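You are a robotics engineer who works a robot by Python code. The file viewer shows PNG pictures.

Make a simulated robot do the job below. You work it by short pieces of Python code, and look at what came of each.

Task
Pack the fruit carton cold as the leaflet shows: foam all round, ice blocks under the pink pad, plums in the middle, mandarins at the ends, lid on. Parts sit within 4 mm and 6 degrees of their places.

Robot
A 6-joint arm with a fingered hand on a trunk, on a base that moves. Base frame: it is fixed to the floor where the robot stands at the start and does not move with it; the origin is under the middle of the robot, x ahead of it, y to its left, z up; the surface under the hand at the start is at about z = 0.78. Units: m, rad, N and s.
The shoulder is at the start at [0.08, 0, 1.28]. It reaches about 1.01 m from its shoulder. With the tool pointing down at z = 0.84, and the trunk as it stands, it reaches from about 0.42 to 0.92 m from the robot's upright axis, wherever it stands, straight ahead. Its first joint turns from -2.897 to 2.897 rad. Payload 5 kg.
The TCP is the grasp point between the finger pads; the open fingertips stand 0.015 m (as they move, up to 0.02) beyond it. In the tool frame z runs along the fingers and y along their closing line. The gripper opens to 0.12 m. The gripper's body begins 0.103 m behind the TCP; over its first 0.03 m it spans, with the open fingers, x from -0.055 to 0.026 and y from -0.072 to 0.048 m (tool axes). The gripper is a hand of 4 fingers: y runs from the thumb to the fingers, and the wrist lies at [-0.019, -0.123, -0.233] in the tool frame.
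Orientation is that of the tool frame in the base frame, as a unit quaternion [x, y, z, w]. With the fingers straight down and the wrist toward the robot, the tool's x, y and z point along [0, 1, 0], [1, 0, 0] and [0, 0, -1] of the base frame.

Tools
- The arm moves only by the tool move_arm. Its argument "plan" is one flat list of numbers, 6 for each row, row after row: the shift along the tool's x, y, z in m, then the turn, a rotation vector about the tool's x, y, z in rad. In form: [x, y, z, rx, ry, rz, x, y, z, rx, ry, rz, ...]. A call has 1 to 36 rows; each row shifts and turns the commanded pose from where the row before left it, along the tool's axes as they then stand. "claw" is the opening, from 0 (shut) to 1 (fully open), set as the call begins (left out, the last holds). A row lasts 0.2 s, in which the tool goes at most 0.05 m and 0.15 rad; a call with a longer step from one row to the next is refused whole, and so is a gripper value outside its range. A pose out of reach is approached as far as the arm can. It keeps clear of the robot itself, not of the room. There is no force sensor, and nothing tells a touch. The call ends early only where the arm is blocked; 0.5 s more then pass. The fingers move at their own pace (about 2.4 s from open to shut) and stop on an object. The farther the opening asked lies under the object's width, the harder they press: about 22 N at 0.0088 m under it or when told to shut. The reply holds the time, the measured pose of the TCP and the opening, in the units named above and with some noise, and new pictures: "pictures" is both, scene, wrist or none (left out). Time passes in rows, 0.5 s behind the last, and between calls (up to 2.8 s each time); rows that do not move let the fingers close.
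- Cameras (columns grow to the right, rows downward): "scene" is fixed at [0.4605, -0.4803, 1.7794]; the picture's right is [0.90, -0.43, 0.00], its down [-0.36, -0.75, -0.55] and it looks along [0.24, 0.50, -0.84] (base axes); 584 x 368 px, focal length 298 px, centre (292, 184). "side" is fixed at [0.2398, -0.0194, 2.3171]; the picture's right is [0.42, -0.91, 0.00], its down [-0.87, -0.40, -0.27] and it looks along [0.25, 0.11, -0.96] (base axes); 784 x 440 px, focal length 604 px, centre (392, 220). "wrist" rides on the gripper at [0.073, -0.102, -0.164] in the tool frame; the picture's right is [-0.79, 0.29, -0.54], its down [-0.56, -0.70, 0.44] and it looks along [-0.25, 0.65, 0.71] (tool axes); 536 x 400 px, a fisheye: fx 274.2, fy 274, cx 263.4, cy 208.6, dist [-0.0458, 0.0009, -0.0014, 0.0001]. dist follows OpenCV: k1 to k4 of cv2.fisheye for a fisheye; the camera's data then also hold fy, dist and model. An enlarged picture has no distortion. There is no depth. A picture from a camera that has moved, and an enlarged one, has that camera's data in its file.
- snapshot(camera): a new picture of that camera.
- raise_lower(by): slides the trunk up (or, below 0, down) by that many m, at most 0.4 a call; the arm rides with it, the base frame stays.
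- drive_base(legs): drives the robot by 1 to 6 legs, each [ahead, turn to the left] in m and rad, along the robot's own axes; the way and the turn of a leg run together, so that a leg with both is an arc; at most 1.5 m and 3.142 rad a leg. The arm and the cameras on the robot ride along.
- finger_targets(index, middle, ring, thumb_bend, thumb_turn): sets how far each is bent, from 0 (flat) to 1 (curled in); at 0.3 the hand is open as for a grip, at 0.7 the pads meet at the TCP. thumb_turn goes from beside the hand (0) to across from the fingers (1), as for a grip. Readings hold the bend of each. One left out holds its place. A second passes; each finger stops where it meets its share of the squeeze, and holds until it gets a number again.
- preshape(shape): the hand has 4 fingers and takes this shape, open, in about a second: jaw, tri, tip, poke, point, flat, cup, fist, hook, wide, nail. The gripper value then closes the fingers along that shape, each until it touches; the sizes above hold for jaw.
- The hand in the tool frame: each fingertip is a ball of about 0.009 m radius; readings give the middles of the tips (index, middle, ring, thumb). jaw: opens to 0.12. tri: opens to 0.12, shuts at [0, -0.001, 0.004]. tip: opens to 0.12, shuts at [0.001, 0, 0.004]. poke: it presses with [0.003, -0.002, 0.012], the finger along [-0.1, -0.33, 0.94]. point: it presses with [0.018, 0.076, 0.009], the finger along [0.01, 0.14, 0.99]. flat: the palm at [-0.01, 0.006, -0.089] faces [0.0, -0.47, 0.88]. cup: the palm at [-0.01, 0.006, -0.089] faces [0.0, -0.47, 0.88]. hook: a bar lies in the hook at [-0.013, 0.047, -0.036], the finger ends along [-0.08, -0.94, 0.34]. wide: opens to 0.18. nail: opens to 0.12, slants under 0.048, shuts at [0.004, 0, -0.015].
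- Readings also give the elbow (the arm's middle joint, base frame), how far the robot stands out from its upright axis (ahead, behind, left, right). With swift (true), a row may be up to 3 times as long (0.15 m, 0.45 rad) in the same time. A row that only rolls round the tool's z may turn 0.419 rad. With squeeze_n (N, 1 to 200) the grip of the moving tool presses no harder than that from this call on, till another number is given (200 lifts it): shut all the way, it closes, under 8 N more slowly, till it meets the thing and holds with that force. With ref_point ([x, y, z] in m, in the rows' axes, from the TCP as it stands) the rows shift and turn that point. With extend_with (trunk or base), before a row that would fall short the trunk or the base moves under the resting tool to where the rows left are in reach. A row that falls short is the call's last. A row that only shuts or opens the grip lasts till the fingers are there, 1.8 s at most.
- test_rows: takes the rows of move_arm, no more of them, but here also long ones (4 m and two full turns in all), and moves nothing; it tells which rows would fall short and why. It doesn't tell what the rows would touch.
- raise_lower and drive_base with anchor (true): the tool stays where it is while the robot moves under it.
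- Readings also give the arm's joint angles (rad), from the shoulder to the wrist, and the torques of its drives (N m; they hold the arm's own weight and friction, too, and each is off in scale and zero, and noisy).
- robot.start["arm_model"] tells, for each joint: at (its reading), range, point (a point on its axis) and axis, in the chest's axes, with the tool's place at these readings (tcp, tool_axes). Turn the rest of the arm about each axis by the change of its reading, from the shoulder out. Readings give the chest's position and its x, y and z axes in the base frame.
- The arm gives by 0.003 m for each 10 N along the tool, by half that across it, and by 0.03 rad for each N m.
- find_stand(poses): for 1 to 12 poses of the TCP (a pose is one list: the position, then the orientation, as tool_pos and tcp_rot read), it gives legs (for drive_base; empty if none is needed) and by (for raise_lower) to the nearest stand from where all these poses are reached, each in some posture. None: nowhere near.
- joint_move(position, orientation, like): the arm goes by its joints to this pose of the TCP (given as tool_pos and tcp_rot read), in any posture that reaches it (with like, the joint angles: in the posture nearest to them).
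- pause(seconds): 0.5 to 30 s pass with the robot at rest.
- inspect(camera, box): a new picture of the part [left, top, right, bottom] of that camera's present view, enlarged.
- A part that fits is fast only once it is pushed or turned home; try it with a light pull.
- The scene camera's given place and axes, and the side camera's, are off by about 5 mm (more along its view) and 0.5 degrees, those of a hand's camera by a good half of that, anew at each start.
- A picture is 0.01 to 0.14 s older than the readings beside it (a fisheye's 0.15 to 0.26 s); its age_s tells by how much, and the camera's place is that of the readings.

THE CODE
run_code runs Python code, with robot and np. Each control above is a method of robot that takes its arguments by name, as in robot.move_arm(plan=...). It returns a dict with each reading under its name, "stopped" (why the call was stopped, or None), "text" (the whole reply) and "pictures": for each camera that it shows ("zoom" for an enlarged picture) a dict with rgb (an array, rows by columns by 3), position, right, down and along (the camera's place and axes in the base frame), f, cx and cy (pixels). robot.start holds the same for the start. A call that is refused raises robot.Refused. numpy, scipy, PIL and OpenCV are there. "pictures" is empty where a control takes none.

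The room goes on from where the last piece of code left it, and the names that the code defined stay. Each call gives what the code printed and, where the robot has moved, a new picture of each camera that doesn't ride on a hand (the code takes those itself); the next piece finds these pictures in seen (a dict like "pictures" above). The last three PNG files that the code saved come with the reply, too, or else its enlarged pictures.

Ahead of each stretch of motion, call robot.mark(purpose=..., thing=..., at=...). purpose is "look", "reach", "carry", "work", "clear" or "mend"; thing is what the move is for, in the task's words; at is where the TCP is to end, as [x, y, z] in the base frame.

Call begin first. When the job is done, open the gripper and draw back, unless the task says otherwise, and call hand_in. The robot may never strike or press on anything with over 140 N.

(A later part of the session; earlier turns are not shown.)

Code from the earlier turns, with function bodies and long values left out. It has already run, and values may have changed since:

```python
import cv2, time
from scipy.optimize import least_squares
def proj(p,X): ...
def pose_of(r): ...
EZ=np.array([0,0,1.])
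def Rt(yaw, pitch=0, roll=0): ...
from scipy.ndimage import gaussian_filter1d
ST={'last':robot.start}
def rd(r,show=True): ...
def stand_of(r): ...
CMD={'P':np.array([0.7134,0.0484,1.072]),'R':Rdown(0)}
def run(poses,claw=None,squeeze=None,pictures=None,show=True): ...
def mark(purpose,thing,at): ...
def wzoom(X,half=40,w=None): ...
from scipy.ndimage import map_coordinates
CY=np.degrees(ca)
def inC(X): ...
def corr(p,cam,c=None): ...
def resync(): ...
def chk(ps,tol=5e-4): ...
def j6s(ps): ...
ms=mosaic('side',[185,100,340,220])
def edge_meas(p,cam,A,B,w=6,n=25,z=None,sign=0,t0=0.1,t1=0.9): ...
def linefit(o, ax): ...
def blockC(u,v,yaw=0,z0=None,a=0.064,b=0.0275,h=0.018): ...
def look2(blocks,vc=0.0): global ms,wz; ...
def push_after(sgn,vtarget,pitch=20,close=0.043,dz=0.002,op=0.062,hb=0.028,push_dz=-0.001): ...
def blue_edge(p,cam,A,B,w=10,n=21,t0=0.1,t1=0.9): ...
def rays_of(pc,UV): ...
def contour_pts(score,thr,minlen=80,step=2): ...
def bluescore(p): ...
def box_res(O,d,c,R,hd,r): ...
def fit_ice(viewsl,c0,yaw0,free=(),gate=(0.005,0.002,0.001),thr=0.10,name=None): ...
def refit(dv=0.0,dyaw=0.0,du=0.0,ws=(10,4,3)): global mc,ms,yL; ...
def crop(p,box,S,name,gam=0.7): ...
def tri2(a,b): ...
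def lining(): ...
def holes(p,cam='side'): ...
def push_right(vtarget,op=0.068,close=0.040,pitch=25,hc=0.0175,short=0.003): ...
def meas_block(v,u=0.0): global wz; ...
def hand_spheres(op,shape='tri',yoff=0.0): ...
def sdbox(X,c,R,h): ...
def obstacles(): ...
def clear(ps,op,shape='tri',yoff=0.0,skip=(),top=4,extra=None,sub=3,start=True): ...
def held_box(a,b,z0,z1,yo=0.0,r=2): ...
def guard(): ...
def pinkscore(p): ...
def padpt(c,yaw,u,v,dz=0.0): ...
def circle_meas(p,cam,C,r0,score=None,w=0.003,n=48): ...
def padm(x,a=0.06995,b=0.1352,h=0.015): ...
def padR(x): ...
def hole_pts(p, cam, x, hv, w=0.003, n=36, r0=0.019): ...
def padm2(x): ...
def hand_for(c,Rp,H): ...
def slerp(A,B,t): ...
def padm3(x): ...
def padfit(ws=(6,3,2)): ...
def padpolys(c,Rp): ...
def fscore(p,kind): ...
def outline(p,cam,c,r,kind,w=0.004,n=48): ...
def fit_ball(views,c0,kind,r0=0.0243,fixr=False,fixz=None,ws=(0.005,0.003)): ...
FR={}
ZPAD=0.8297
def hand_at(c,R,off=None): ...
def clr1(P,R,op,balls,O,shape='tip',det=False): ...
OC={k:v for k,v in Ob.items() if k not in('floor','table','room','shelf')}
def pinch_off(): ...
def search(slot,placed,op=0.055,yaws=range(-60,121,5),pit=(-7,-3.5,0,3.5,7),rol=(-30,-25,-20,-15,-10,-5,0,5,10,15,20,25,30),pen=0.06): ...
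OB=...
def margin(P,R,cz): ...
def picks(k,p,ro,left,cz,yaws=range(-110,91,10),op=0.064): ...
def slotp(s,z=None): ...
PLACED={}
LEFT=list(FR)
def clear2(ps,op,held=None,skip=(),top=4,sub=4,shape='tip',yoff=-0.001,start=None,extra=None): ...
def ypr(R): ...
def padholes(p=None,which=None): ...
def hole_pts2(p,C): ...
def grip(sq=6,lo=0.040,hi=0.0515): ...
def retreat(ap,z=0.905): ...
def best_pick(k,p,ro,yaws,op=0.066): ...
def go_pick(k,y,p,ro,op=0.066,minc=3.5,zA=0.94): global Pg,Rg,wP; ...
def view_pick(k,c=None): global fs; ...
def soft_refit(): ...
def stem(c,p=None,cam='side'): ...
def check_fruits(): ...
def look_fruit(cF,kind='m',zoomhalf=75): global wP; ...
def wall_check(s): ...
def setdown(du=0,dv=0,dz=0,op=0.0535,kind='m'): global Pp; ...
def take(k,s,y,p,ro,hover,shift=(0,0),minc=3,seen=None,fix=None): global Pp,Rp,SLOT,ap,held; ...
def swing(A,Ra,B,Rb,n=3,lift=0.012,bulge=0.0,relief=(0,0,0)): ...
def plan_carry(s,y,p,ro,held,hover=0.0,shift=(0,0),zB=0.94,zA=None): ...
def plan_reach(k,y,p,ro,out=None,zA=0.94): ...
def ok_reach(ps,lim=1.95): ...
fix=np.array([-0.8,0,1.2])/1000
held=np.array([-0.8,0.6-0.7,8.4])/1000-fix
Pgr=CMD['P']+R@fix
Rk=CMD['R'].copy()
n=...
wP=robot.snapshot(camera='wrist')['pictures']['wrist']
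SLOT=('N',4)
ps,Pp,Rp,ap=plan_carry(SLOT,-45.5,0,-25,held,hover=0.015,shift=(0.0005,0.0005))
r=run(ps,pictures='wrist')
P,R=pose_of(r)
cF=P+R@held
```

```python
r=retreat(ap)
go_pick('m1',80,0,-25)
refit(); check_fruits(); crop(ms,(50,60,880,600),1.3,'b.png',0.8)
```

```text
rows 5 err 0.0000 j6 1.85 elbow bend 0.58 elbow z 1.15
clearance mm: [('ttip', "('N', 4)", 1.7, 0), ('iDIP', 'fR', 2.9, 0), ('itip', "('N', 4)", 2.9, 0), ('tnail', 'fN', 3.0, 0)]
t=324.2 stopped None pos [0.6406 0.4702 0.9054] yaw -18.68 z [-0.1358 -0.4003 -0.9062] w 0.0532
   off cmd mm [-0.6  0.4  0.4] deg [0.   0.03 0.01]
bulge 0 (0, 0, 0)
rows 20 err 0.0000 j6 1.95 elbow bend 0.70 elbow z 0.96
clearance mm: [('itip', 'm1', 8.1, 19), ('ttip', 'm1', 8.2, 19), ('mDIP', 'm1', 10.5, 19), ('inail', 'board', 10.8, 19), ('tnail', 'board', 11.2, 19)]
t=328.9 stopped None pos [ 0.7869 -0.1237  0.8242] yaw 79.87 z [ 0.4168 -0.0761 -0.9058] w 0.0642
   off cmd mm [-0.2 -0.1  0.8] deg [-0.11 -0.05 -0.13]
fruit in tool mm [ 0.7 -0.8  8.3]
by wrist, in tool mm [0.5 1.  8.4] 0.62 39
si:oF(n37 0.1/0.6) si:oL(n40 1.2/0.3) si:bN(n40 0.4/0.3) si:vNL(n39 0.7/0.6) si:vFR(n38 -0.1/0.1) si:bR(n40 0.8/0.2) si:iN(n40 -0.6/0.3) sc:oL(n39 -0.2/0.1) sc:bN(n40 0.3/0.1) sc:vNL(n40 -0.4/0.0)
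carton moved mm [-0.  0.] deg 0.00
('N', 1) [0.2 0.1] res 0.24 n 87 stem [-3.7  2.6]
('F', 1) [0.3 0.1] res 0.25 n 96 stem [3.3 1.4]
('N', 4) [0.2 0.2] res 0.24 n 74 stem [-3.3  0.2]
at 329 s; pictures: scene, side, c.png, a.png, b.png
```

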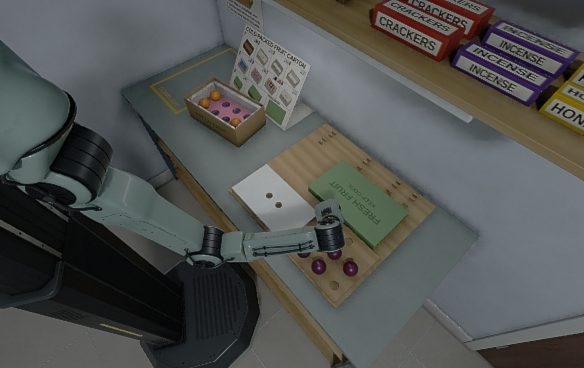

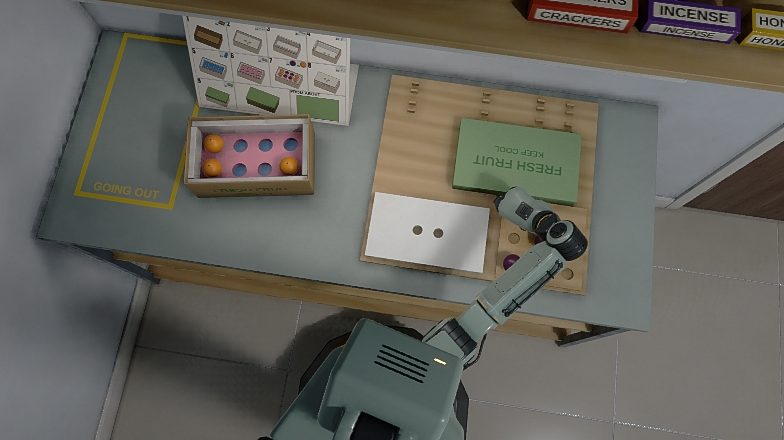

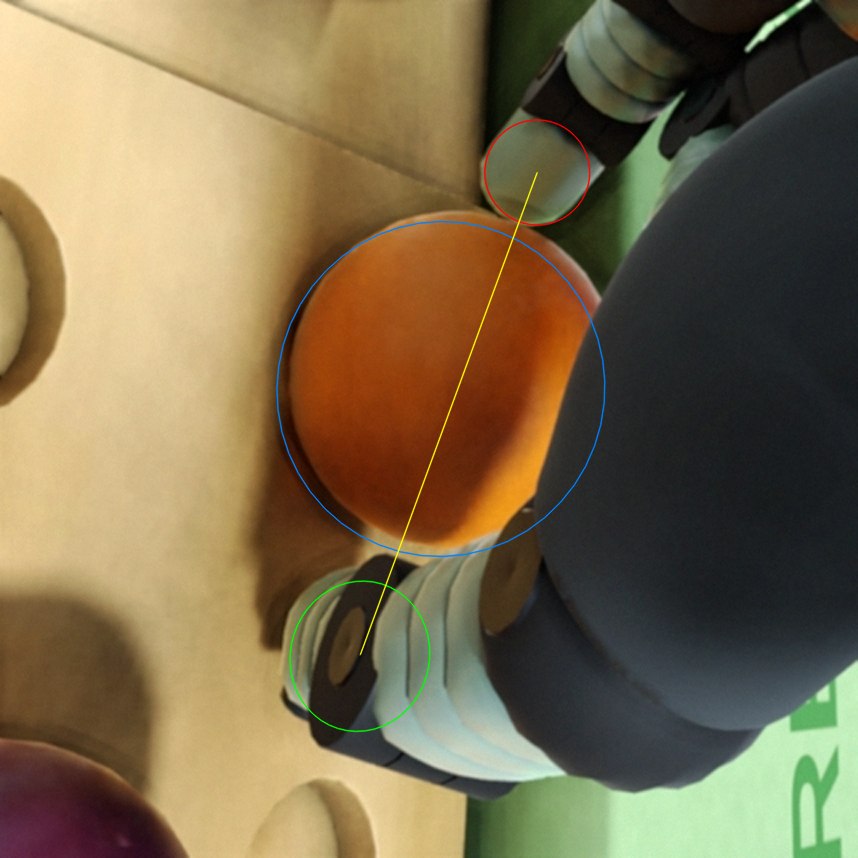

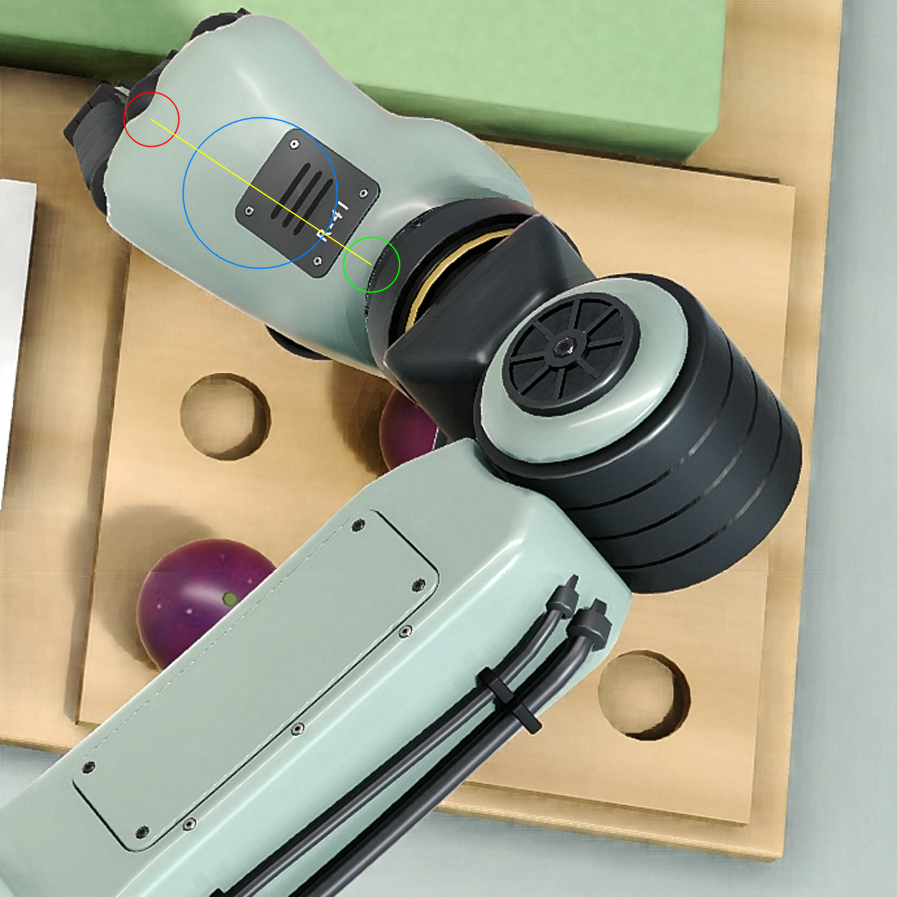

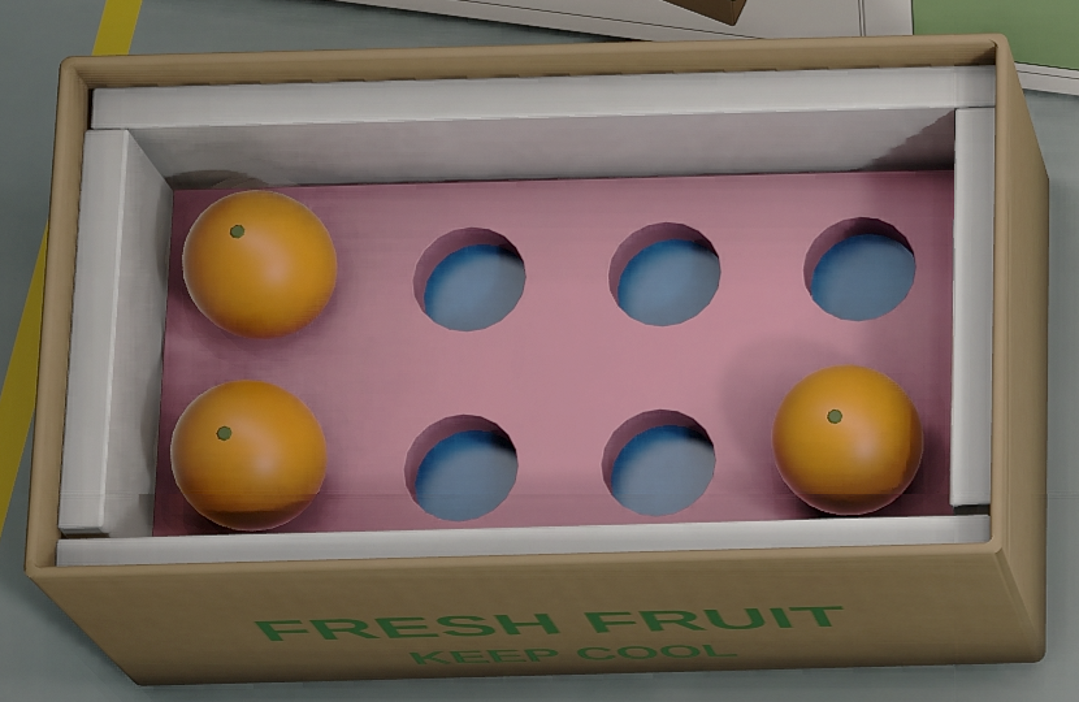

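```python
take('m1',('F',4),45,0,-25,0.015,shift=(0,0),seen=(-0.4,1.3,8.4),fix=(-0.4,1.3,1.0))
wall_check(('F',4))
```

```text
bulge 0 (0, 0, 0)
rows 23 err 0.0000 j6 1.76 elbow bend 1.45 elbow z 0.97
clearance mm: [('tnail', 'fR', 8.2, 22), ('ttip', 'fR', 8.7, 22), ('inail', 'board', 8.9, 0), ('iDIP', 'fF', 9.7, 22)]
clearance mm: [('inail', 'pad', 4.1, 0), ('iDIP', 'fF', 4.5, 0), ('tIP', 'fR', 4.7, 0), ('tnail', 'fR', 4.8, 0)]
t=329.8 stopped None pos [ 0.7868 -0.1235  0.8238] yaw 79.87 z [ 0.4168 -0.0761 -0.9058] w 0.0512
   off cmd mm [-1.3 -1.1  1.2] deg [-0.11 -0.05 -0.13]
t=330.6 stopped None pos [ 0.7869 -0.1233  0.8235] yaw 79.87 z [ 0.4168 -0.0761 -0.9058] w 0.0448
   off cmd mm [-1.2 -0.9  0.9] deg [-0.11 -0.05 -0.13]
[[-0.0004, 0.0281, 0.0047], [-0.0101, -0.004, -0.0616], [-0.0325, -0.0081, -0.0701], [0.0001, -0.0359, 0.0032]]
t=335.6 stopped None pos [0.6899 0.4925 0.8682] yaw 71.71 z [ 0.3998 -0.1335 -0.9068] w 0.0434
   off cmd mm [-0.3  1.   0.2] deg [-0.06  0.09 -0.09]
[[-0.0004, 0.0281, 0.0047], [-0.0112, -0.0022, -0.0686], [-0.0329, -0.005, -0.0776], [-0.0003, -0.0347, 0.0032]]
fruit at [ 31.8 -94.9 861.5] aim [ 31.6 -95.8 861.3]
si:oF(n33 0.6/0.4) si:oL(n40 0.7/0.2) si:bN(n29 0.7/0.2) si:vNL(n38 0.8/0.6) si:vFR(n38 0.0/0.1) si:bR(n40 1.2/0.3) si:iN(n32 -0.5/0.3) sc:oL(n23 0.9/0.2) sc:bN(n24 0.4/0.3) sc:vNL(n40 -0.6/0.0)
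carton moved mm [0.08 0.17] deg -0.08
  by wrist [ 31.6 -94.7 861.5] res 0.37 n 35
  by side [ 28.6 -93.5 861.5] res 0.18 n 10
  wall u seen minus model: -4.4 +- 3.0
  wall v seen minus model: -2.9 +- 0.7
at 336 s; pictures: scene, side, c.png, a.png, b.png
```

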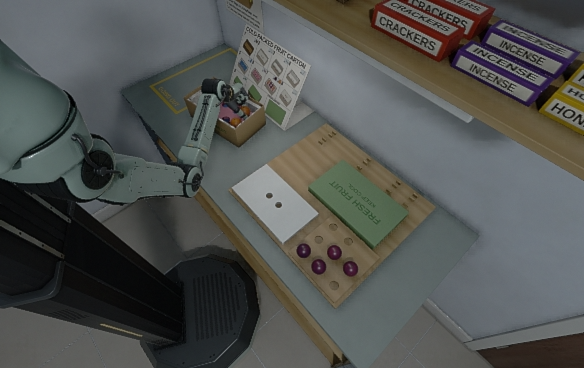

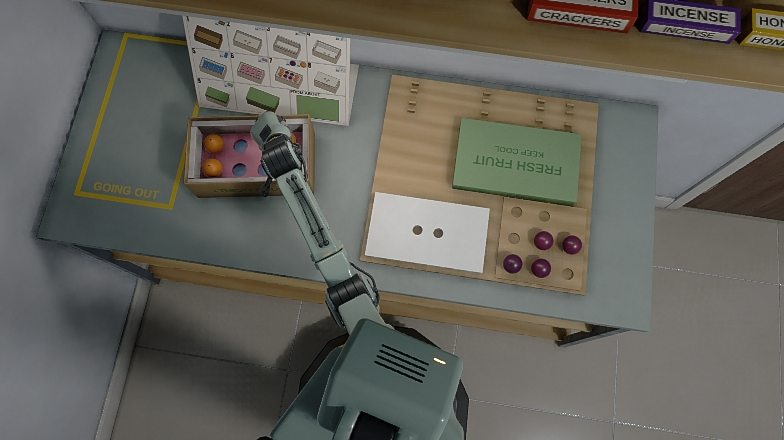

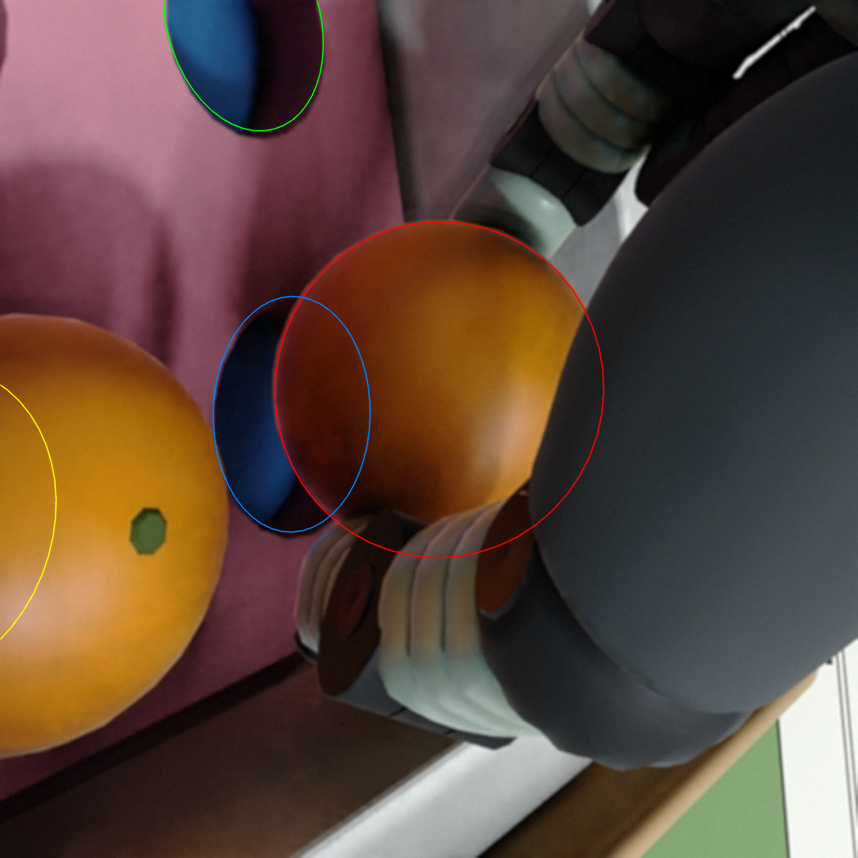

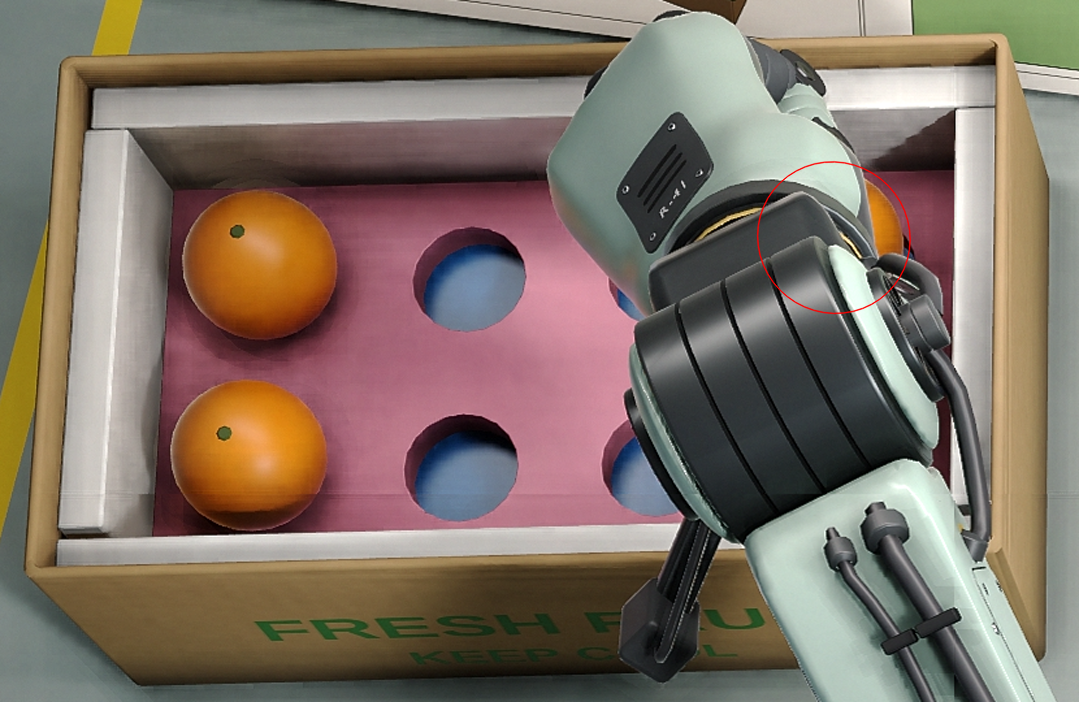

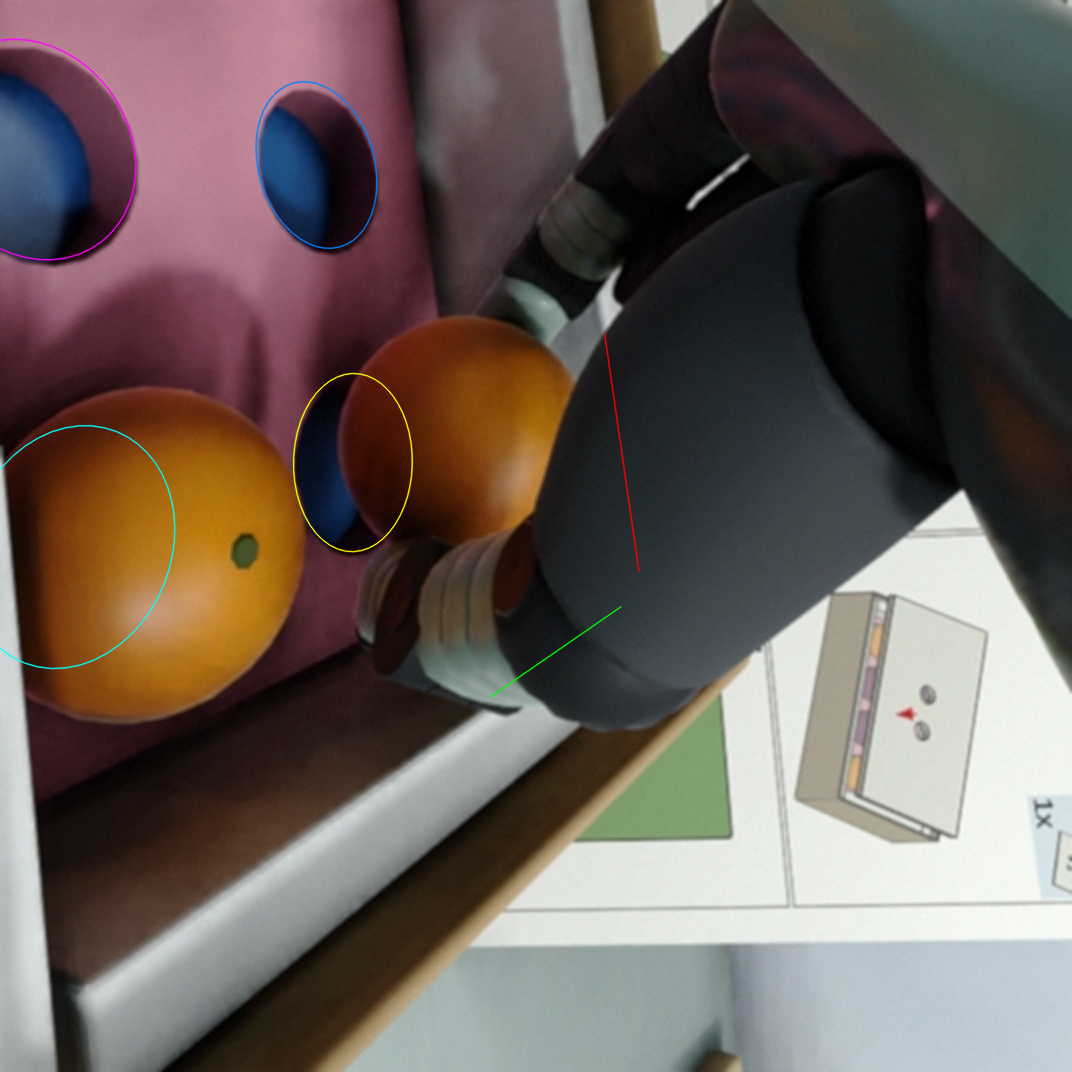

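```python
setdown(0.2,-2.3,-0.3)
def best_pick(k,p,ro,yaws,op=0.066):
    out=[]; cz=ST['last']['chest position'][2]
    for y in yaws:
        R=Rt(y,p,ro); P=hand_at(FR[k],R); ap=(EZ-R[:,2])/2
        d=min(clr1(P+t*ap,R,op,{j:FR[j] for j in LEFT if j!=k},{a:b for a,b in OB.items() if a!='board'}) for t in (0,0.012,0.025))
        m=margin(P,R,cz); m2=margin(P+0.09*ap,R,cz)
        if m and m2 and min(m[0],m2[0])>-1.95: out.append((y,round(float(d),1)))
    return out
for k in LEFT:
    for p,ro in ((-2,-10),(-2,7)): print(k,p,ro,[o for o in best_pick(k,p,ro,range(-40,91,10)) if o[1]>7])
allp={str(s):c for s,c in PLACED.items()}
seq=[('F',2),('N',2),('F',3),('N',3)]
for i,s in enumerate(seq):
    B=dict(allp); B.update({str(t):slotp(t,0.8453) for t in seq[:i]}); out=[]
    for y in range(46,68,2):
        for p in (-4,-2,0,2):
            for ro in range(-20,16,5):
                R=Rt(CY+y,p,ro); d=clr1(hand_at(slotp(s),R),R,0.0535,B,OC); out.append((round(float(min(d,7)-0.03*abs(ro)),2),y,p,ro,round(float(d),1)))
    print(s,sorted(out,reverse=True)[:4])
```

```text
t=336.9 stopped None pos [0.694  0.4898 0.8537] yaw 71.96 z [ 0.4023 -0.1311 -0.9061] w 0.0434
   off cmd mm [-0.6  1.3  1. ] deg [-0.01 -0.03  0.16]
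fruit at [ 34.3 -99.1 847. ]
t=338.4 stopped None pos [0.6941 0.49   0.8535] yaw 71.96 z [ 0.4023 -0.1311 -0.9061] w 0.0536
   off cmd mm [-0.5  1.5  0.8] deg [-0.01 -0.03  0.16]
[[0.0002, 0.0349, 0.0054], [-0.0112, -0.004, -0.0605], [-0.0334, -0.0078, -0.0686], [-0.0001, -0.0378, 0.0033]]
si:oF(n30 0.7/0.4) si:oL(n40 0.9/0.2) si:bN(n31 0.6/0.3) si:vNL(n40 0.7/0.6) si:vFR(n39 -0.1/0.1) si:bR(n39 1.0/0.3) si:iN(n30 -0.5/0.2) sc:oL(n38 0.1/0.6) sc:bN(n23 0.4/0.3) sc:vNL(n40 -0.6/0.0)
carton moved mm [0.05 0.1 ] deg -0.08
  by wrist [ 34.8 -98.3 845.3] res 0.49 n 30
  by side [ 34.4 -97.6 845.3] res 0.03 n 9
p1 -2 -10 [(-40, 11.2), (-30, 18.1), (-20, 12.0), (50, 9.4), (60, 16.5)]
p1 -2 7 [(-40, 10.5), (-30, 13.9), (-20, 10.9)]
p2 -2 -10 [(-40, 9.2), (-30, 16.2), (-20, 23.0), (-10, 25.2), (0, 29.6), (10, 35.8), (20, 43.1), (30, 39.7), (40, 32.0), (50, 24.2), (60, 16.4)]
p2 -2 7 [(-40, 11.0), (-30, 18.0), (-20, 25.1), (-10, 29.4), (0, 35.2), (10, 41.2), (20, 47.1), (30, 40.4), (40, 33.4), (50, 26.1)]
p3 -2 -10 [(-40, 11.0), (-30, 18.0), (-20, 25.3), (-10, 28.3), (0, 31.1), (10, 34.9), (20, 39.4), (30, 40.7), (40, 33.6), (50, 26.3)]
p3 -2 7 [(-40, 10.4), (-30, 13.5), (-20, 11.5), (-10, 11.8), (0, 14.3), (10, 18.7), (20, 22.7), (30, 24.6)]
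p4 -2 -10 [(-40, 9.4), (-30, 16.4), (-20, 9.2), (50, 11.2)]
p4 -2 7 [(-40, 10.9), (-30, 18.0), (-20, 11.8)]
('F', 2) [(6.03, 52, -4, -15, 6.5), (6.02, 54, -4, -10, 6.3), (5.83, 50, -4, -20, 6.4), (5.78, 56, -4, -10, 6.1)]
('N', 2) [(6.7, 58, -2, 10, 7.0), (6.39, 58, 0, 10, 6.7), (5.85, 60, -4, 10, 6.1), (5.85, 58, -4, 10, 6.1)]
('F', 3) [(6.03, 52, -4, -15, 6.5), (6.02, 54, -4, -10, 6.3), (5.9, 50, -4, -20, 6.5), (5.85, 56, -4, -10, 6.2)]
('N', 3) [(5.9, 56, 0, 10, 6.2), (5.47, 58, 0, 10, 5.8), (5.45, 58, 2, 5, 5.6), (5.43, 58, 0, 5, 5.6)]
at 338 s; pictures: scene, side, c.png, a.png
```

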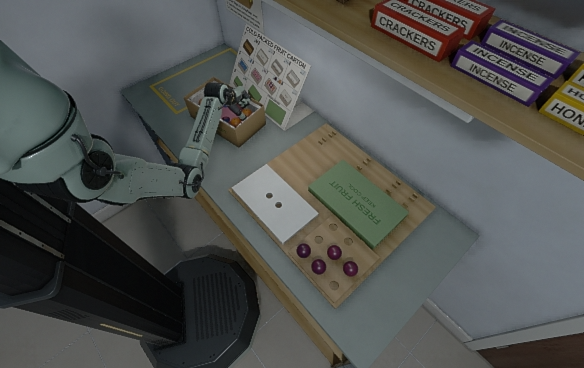

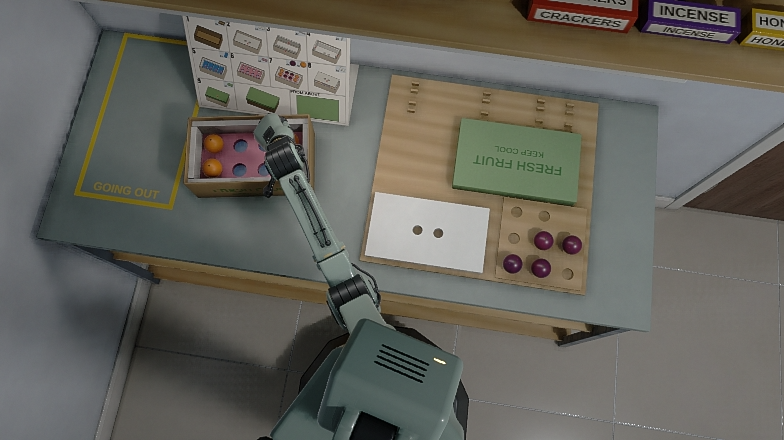

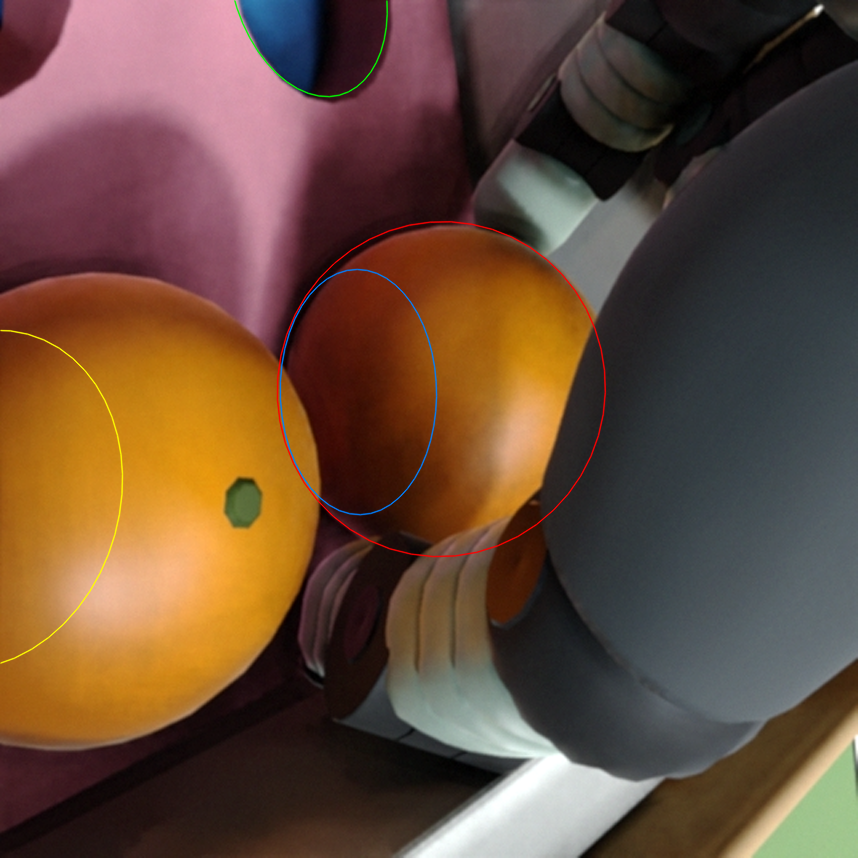

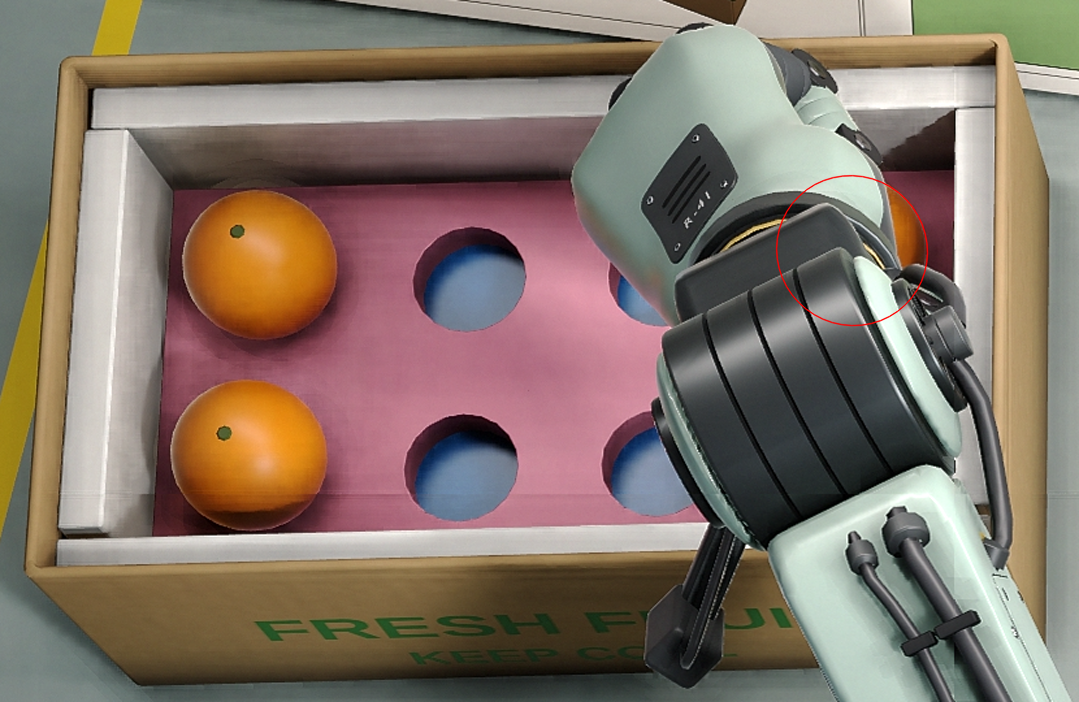

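```python
r=retreat(ap)
go_pick('p2',22,-2,10)
refit(); check_fruits(); crop(ms,(50,60,880,600),1.3,'b.png',0.8)
```

```text
rows 5 err 0.0000 j6 1.25 elbow bend 1.43 elbow z 1.01
clearance mm: [('itip', "('F', 4)", 0.4, 0), ('tnail', 'fR', 2.3, 0), ('tIP', 'fR', 2.4, 0), ('ttip', 'fR', 3.2, 0)]
t=339.8 stopped None pos [0.6838 0.4932 0.9047] yaw 71.96 z [ 0.4023 -0.1311 -0.9061] w 0.0536
   off cmd mm [ 0.2  1.1 -0.3] deg [-0.01 -0.03  0.16]
bulge 0 (0, 0, 0)
rows 23 err 0.0000 j6 1.77 elbow bend 1.33 elbow z 0.97
clearance mm: [('itip', 'p2', 8.1, 22), ('ttip', 'p2', 8.2, 22), ('tnail', 'board', 8.4, 22), ('inail', 'board', 9.8, 22), ('mDIP', 'p2', 10.5, 22)]
t=344.9 stopped None pos [ 0.7628 -0.2849  0.8245] yaw 21.93 z [-0.0307  0.1721 -0.9846] w 0.0647
   off cmd mm [0.4 0.5 1.3] deg [-0.11 -0.13 -0.08]
fruit in tool mm [ 0.  -1.6  8.7]
by wrist, in tool mm [ 1.  -1.3  8.8] 0.25 39
si:oF(n37 0.1/0.6) si:oL(n40 1.2/0.3) si:bN(n40 0.5/0.3) si:vNL(n38 0.7/0.6) si:vFR(n38 -0.1/0.1) si:bR(n40 0.8/0.2) si:iN(n40 -0.6/0.3) sc:oL(n39 -0.2/0.1) sc:bN(n40 0.3/0.1) sc:vNL(n40 -0.4/0.0)
carton moved mm [-0. -0.] deg 0.00
('N', 1) [0.3 0.1] res 0.29 n 87 stem [-3.7  2.4]
('F', 1) [0.4 0.1] res 0.23 n 96 stem [3.3 1.4]
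('N', 4) [0.3 0.2] res 0.22 n 74 stem [-3.2  0.2]
('F', 4) [0.3 0. ] res 0.26 n 81 stem [ 4.4 -1.3]
at 345 s; pictures: scene, side, c.png, a.png, b.png
```

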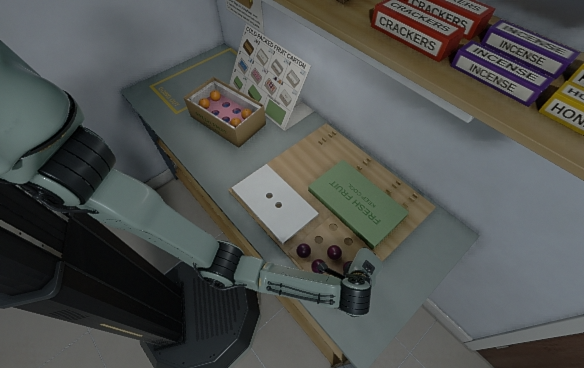

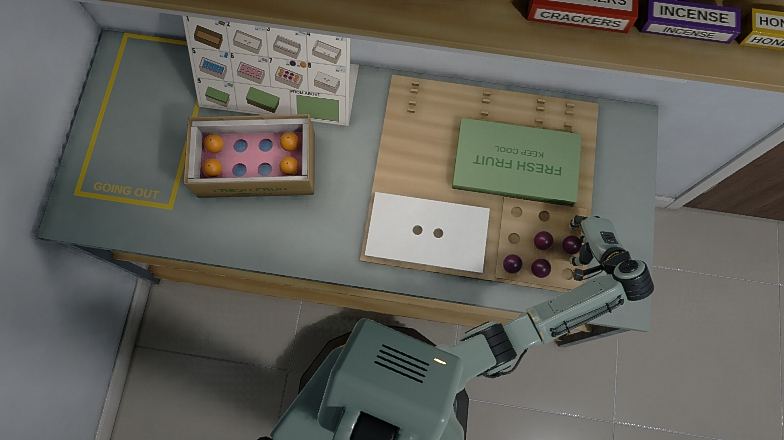

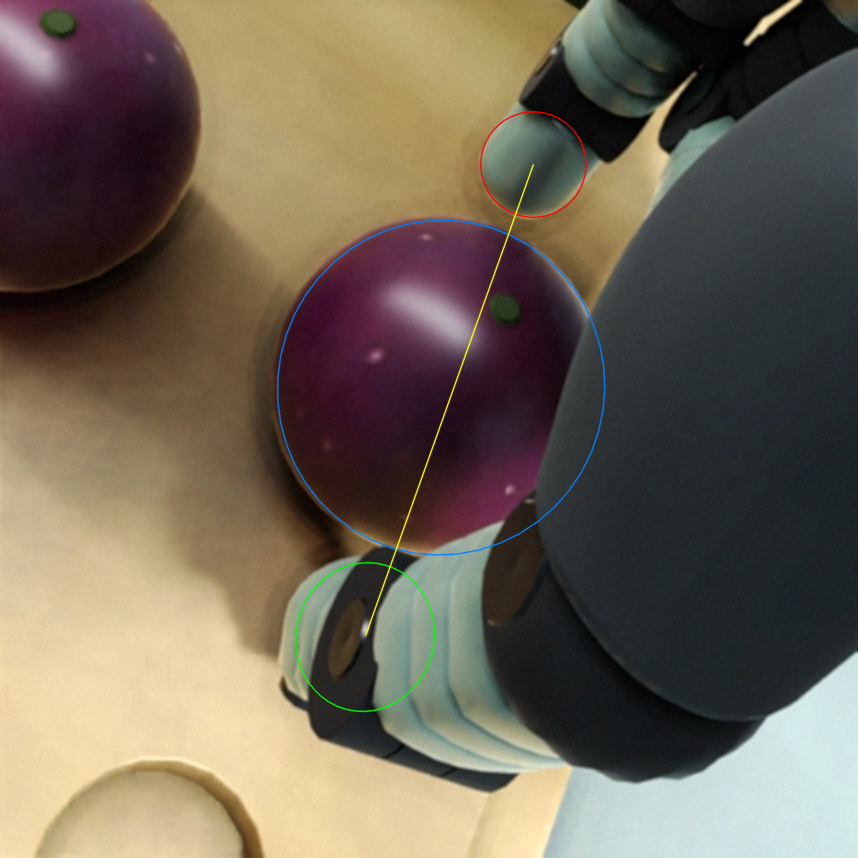

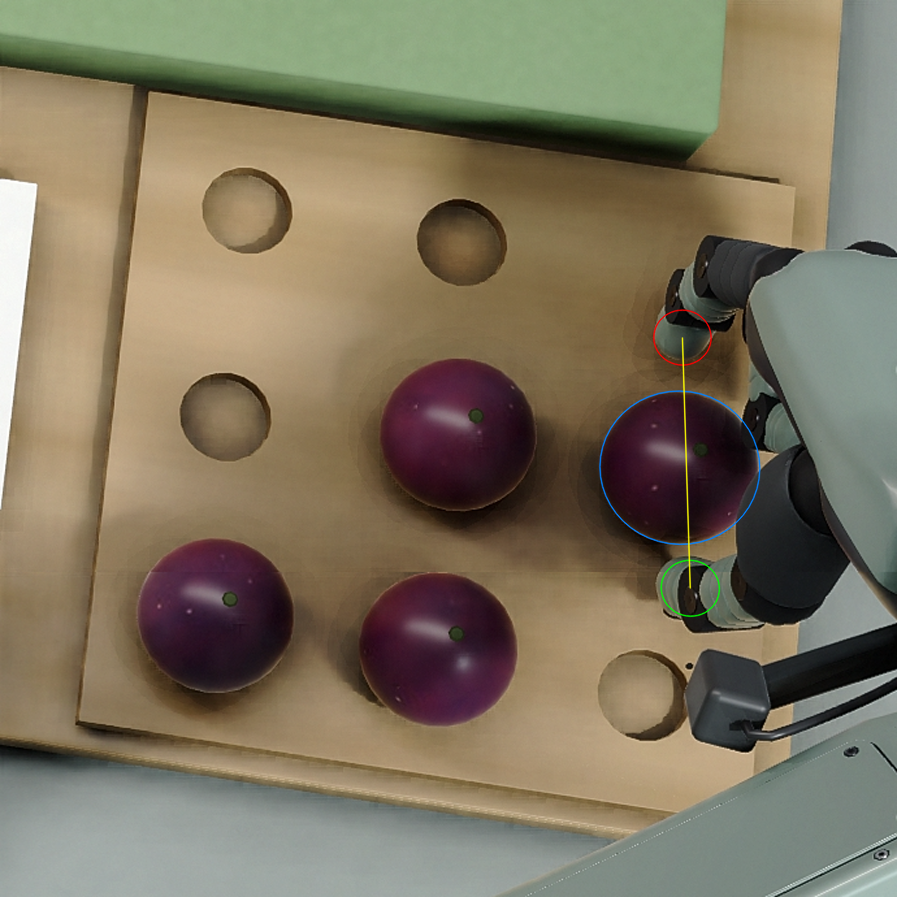

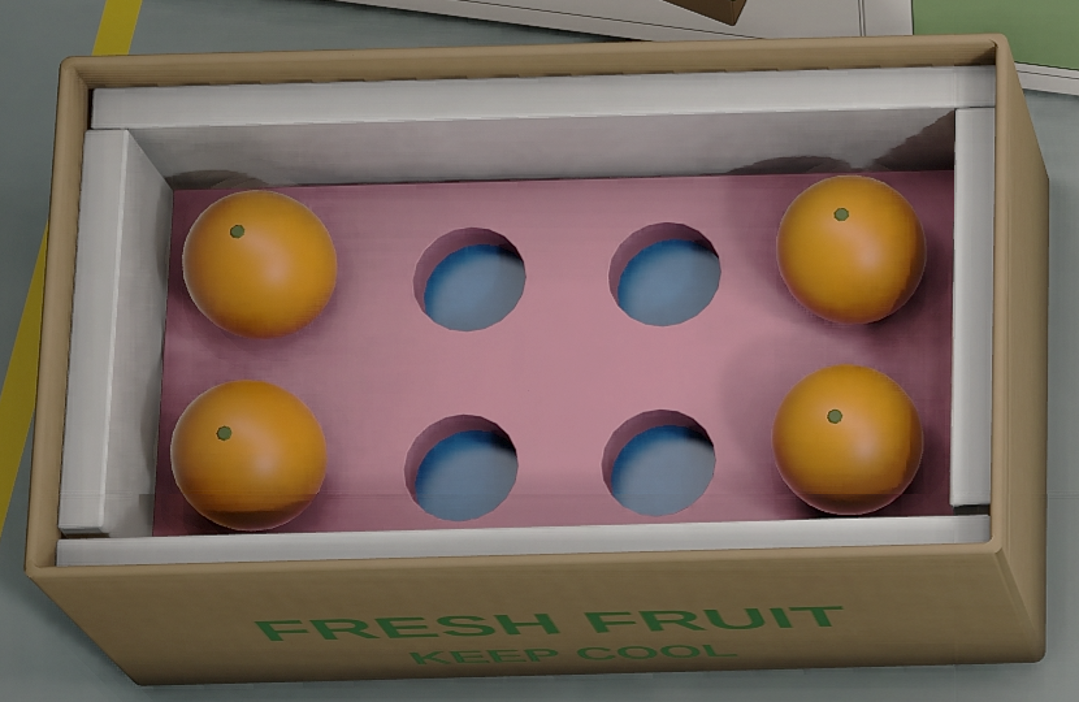

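```python
def hole_off():
    # where the empty holes are seen by the hand camera, against the model: gives the hand's true offset from its reading (mm)
    out=[]
    for s in [(a,b) for a in 'FN' for b in (1,2,3,4) if (a,b) not in PLACED and (a,b)!=SLOT]:
        C=slotp(s,ZPAD); u=proj(corr(wP,'wrist'),C)
        if not(40<u[0]<290 and 40<u[1]<370): continue
        wz=wzoom(C,45,wP); pc=corr(wz,'wrist'); g=cv2.GaussianBlur(wz['rgb'][...,0].astype(np.float32),(0,0),1); o=[]
        for an in np.linspace(0,2*np.pi,48,endpoint=False):
            dd=np.array([np.cos(an),np.sin(an),0]); ss=np.linspace(0.015,0.023,49); px=proj(pc,C+np.outer(ss,dd))
            if px.min()<2 or px[:,0].max()>g.shape[1]-2 or px[:,1].max()>g.shape[0]-2: continue
            gr=gaussian_filter1d(map_coordinates(g,[px[:,1]-0.5,px[:,0]-0.5],order=1),2,order=1); o.append(inC(C+dd*ss[gr.argmax()])[:2])
        o=np.array(o); f=least_squares(lambda x:np.linalg.norm(o-x,axis=1)-19,inC(C)[:2],loss='cauchy',f_scale=0.2)
        print('  hand off by',s,np.round(inC(C)[:2]-f.x,1),'res %.2f'%np.median(np.abs(f.fun)),len(o))
take('p2',('N',2),58,-2,10,0.012,shift=(0,-0.0012),seen=(0.7,-1.4,8.8),fix=(0.3,0,1.6))
hole_off()
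```

```text
bulge 0 (0, 0, 0)
rows 28 err 0.0000 j6 1.87 elbow bend 1.16 elbow z 0.97
clearance mm: [('tnail', 'board', 7.9, 0), ('inail', 'board', 8.5, 0), ('tIP', 'fN', 10.2, 27), ('fruit', 'table', 12.4, 0)]
clearance mm: [('tnail', 'pad', 4.2, 0), ('inail', 'pad', 5.1, 0), ('itip', "('N', 1)", 7.5, 0), ('tIP', 'fN', 7.6, 0)]
t=345.8 stopped None pos [ 0.7626 -0.2833  0.8217] yaw 21.93 z [-0.0307  0.1721 -0.9846] w 0.049
   off cmd mm [ 0.4  1.5 -0. ] deg [-0.11 -0.13 -0.08]
[[-0.0002, 0.0305, 0.0049], [-0.0118, -0.0043, -0.0561], [-0.033, -0.0082, -0.0666], [-0.0005, -0.0388, 0.0041]]
t=351.9 stopped None pos [0.5802 0.5771 0.8645] yaw 84.67 z [-0.1675  0.0455 -0.9848] w 0.0412
   off cmd mm [ 1.1  0.5 -0.9] deg [-0.28 -0.13 -0.14]
[[0.0004, 0.0262, 0.0055], [-0.0109, -0.003, -0.0698], [-0.0331, -0.0062, -0.0777], [0.0009, -0.0364, 0.0034]]
fruit at [-32.   32.1 857.4] aim [-33.2  32.2 858.3]
si:oF(n34 0.6/0.5) si:oL(n40 0.7/0.2) si:bN(n32 0.7/0.3) si:vNL(n37 0.8/0.6) si:vFR(n38 0.1/0.1) si:bR(n36 1.2/0.4) si:iN(n31 -0.5/0.3) sc:oL(n35 0.9/0.2) sc:bN(n28 0.4/0.3) sc:vNL(n40 -0.5/0.1)
carton moved mm [0.07 0.17] deg -0.08
  by wrist [-33.4  32.8 857.4] res 0.19 n 18
  by side [-33.2  32.9 857.4] res 0.68 n 7
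  hand off by ('N', 3) [1.3 0.2] res 0.27 48
at 352 s; pictures: scene, side, c.png, a.png
```

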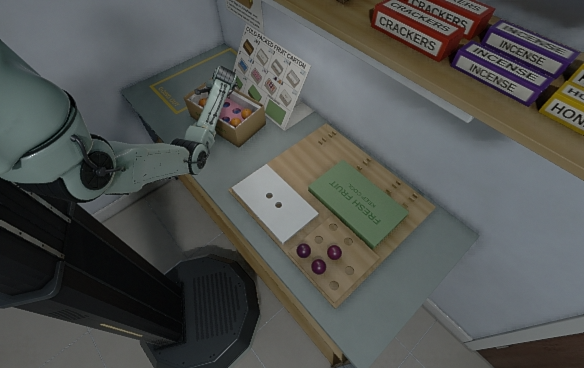

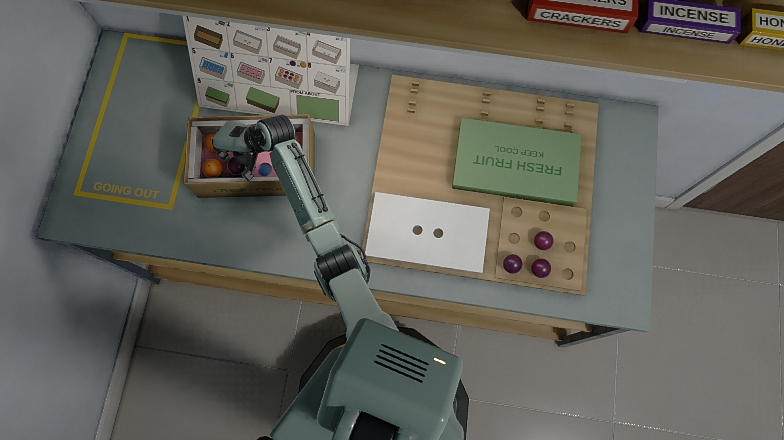

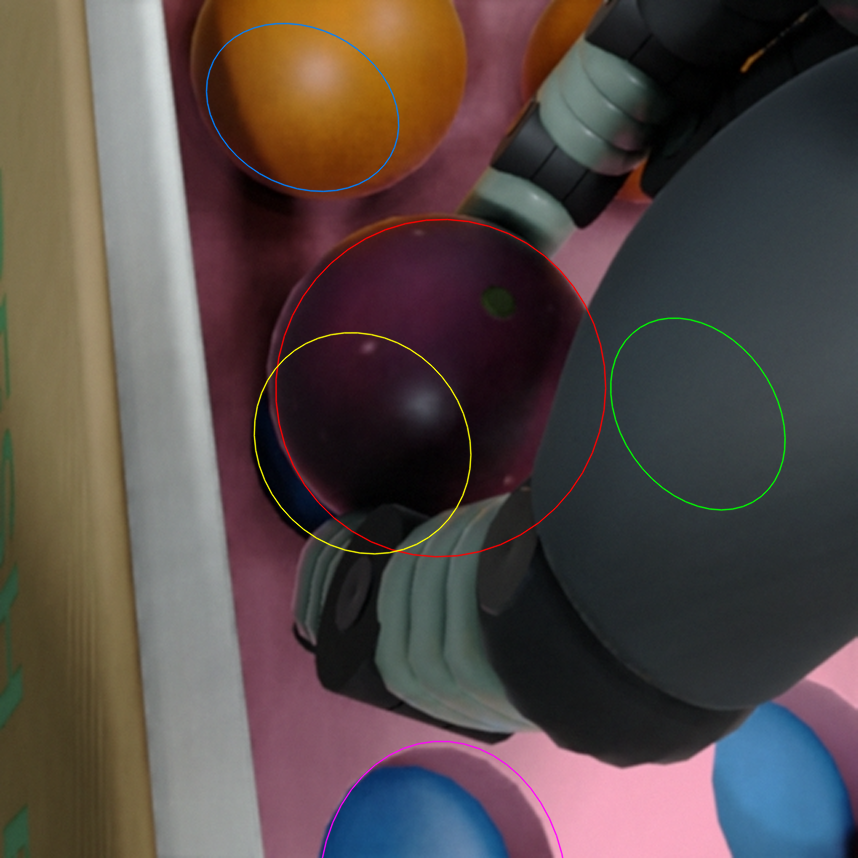

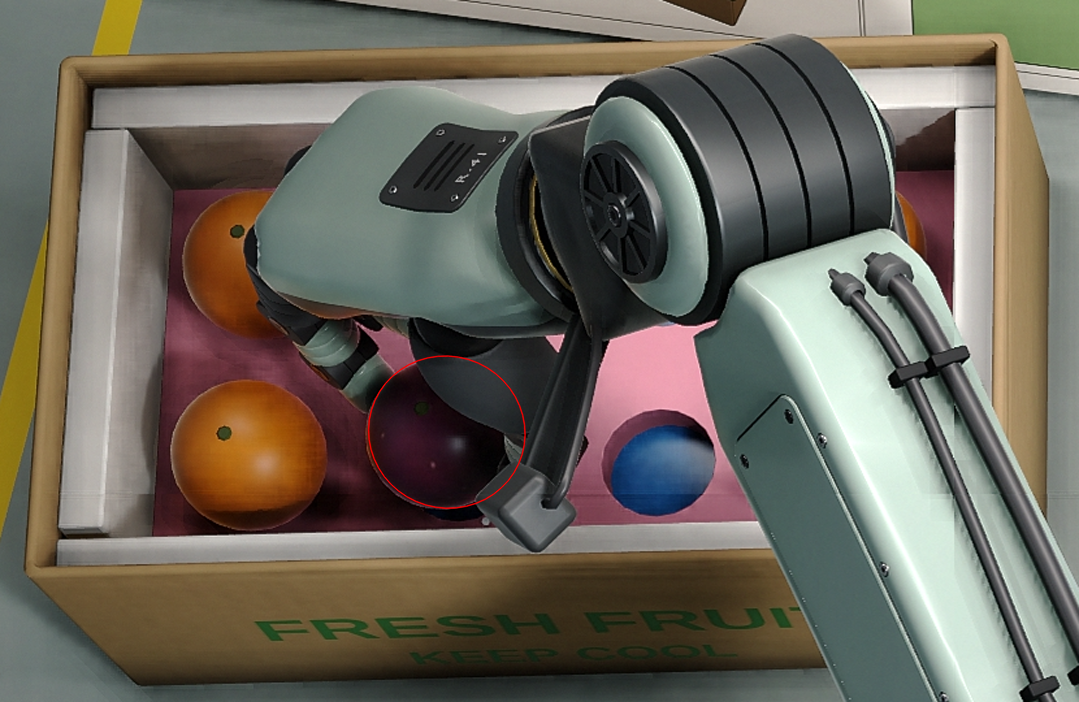

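```python
setdown(-0.5,0.4,0.0,kind='p')
assert ST['last']['gripper_width']>0.051
r=retreat(ap)
go_pick('p3',22,0,10)
refit(); check_fruits(); crop(ms,(50,60,880,600),1.3,'b.png',0.8)
```

```text
t=352.7 stopped None pos [0.5779 0.579  0.8528] yaw 84.67 z [-0.1675  0.0455 -0.9848] w 0.0402
   off cmd mm [ 0.4  2.  -0.6] deg [-0.28 -0.13 -0.14]
fruit at [-33.2  34.8 845.7]
t=354.2 stopped None pos [0.5781 0.5791 0.8533] yaw 84.67 z [-0.1675  0.0455 -0.9848] w 0.0548
   off cmd mm [ 0.6  2.1 -0.1] deg [-0.28 -0.13 -0.14]
[[0.0001, 0.0357, 0.0046], [-0.0109, -0.0042, -0.0556], [-0.033, -0.0078, -0.0665], [0.0, -0.0384, 0.0045]]
si:oF(n35 0.7/0.5) si:oL(n40 0.7/0.2) si:bN(n32 0.7/0.3) si:vNL(n38 0.8/0.7) si:vFR(n38 0.1/0.1) si:bR(n32 1.2/0.3) si:iN(n31 -0.4/0.4) sc:oL(n40 0.7/0.4) sc:bN(n25 0.4/0.2) sc:vNL(n40 -0.5/0.0)
carton moved mm [0.07 0.16] deg -0.07
  by wrist [-35.6  34.8 845.3] res 0.49 n 20
  by side [-34.8  36.4 845.3] res 0.75 n 15
rows 4 err 0.0000 j6 1.38 elbow bend 1.15 elbow z 1.06
clearance mm: [('ttip', "('N', 2)", 2.4, 0), ('itip', "('N', 2)", 2.6, 0), ('itip', "('N', 1)", 7.0, 0), ('tIP', 'fN', 7.1, 0)]
t=355.4 stopped None pos [0.5827 0.5767 0.9051] yaw 84.55 z [-0.1654  0.0475 -0.9851] w 0.0534
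   off cmd mm [0.8 1.  0.1] deg [-0.18 -0.25 -0.26]
bulge 0 (0, 0, 0)
rows 23 err 0.0000 j6 1.88 elbow bend 1.26 elbow z 0.96
clearance mm: [('itip', 'p3', 8.1, 22), ('ttip', 'p3', 8.2, 22), ('inail', 'board', 8.5, 22), ('mDIP', 'p3', 10.5, 22), ('itip', 'board', 13.7, 22)]
t=360.5 stopped None pos [ 0.6532 -0.1666  0.8235] yaw 21.75 z [-0.0623  0.1601 -0.9851] w 0.0648
   off cmd mm [0.5 0.1 0. ] deg [-0.07 -0.12 -0.25]
fruit in tool mm [ 0.6 -1.6  7.6]
by wrist, in tool mm [ 2.4 -1.9  7.9] 0.1 41
si:oF(n37 0.1/0.6) si:oL(n40 1.2/0.3) si:bN(n40 0.4/0.3) si:vNL(n39 0.7/0.6) si:vFR(n38 -0.1/0.1) si:bR(n40 0.8/0.2) si:iN(n40 -0.6/0.3) sc:oL(n39 -0.2/0.1) sc:bN(n40 0.3/0.1) sc:vNL(n40 -0.4/0.0)
carton moved mm [-0.  0.] deg -0.00
('N', 1) [0.2 0.1] res 0.29 n 87 stem [-3.6  2.5]
('F', 1) [0.4 0.1] res 0.24 n 96 stem [3.3 1.3]
('N', 4) [0.3 0.3] res 0.24 n 74 stem [-3.3  0. ]
('F', 4) [0.3 0.1] res 0.26 n 81 stem [ 4.7 -1.2]
('N', 2) [0.1 0.3] res 0.20 n 74 stem [0.3 2.5]
at 360 s; pictures: scene, side, c.png, a.png, b.png
```

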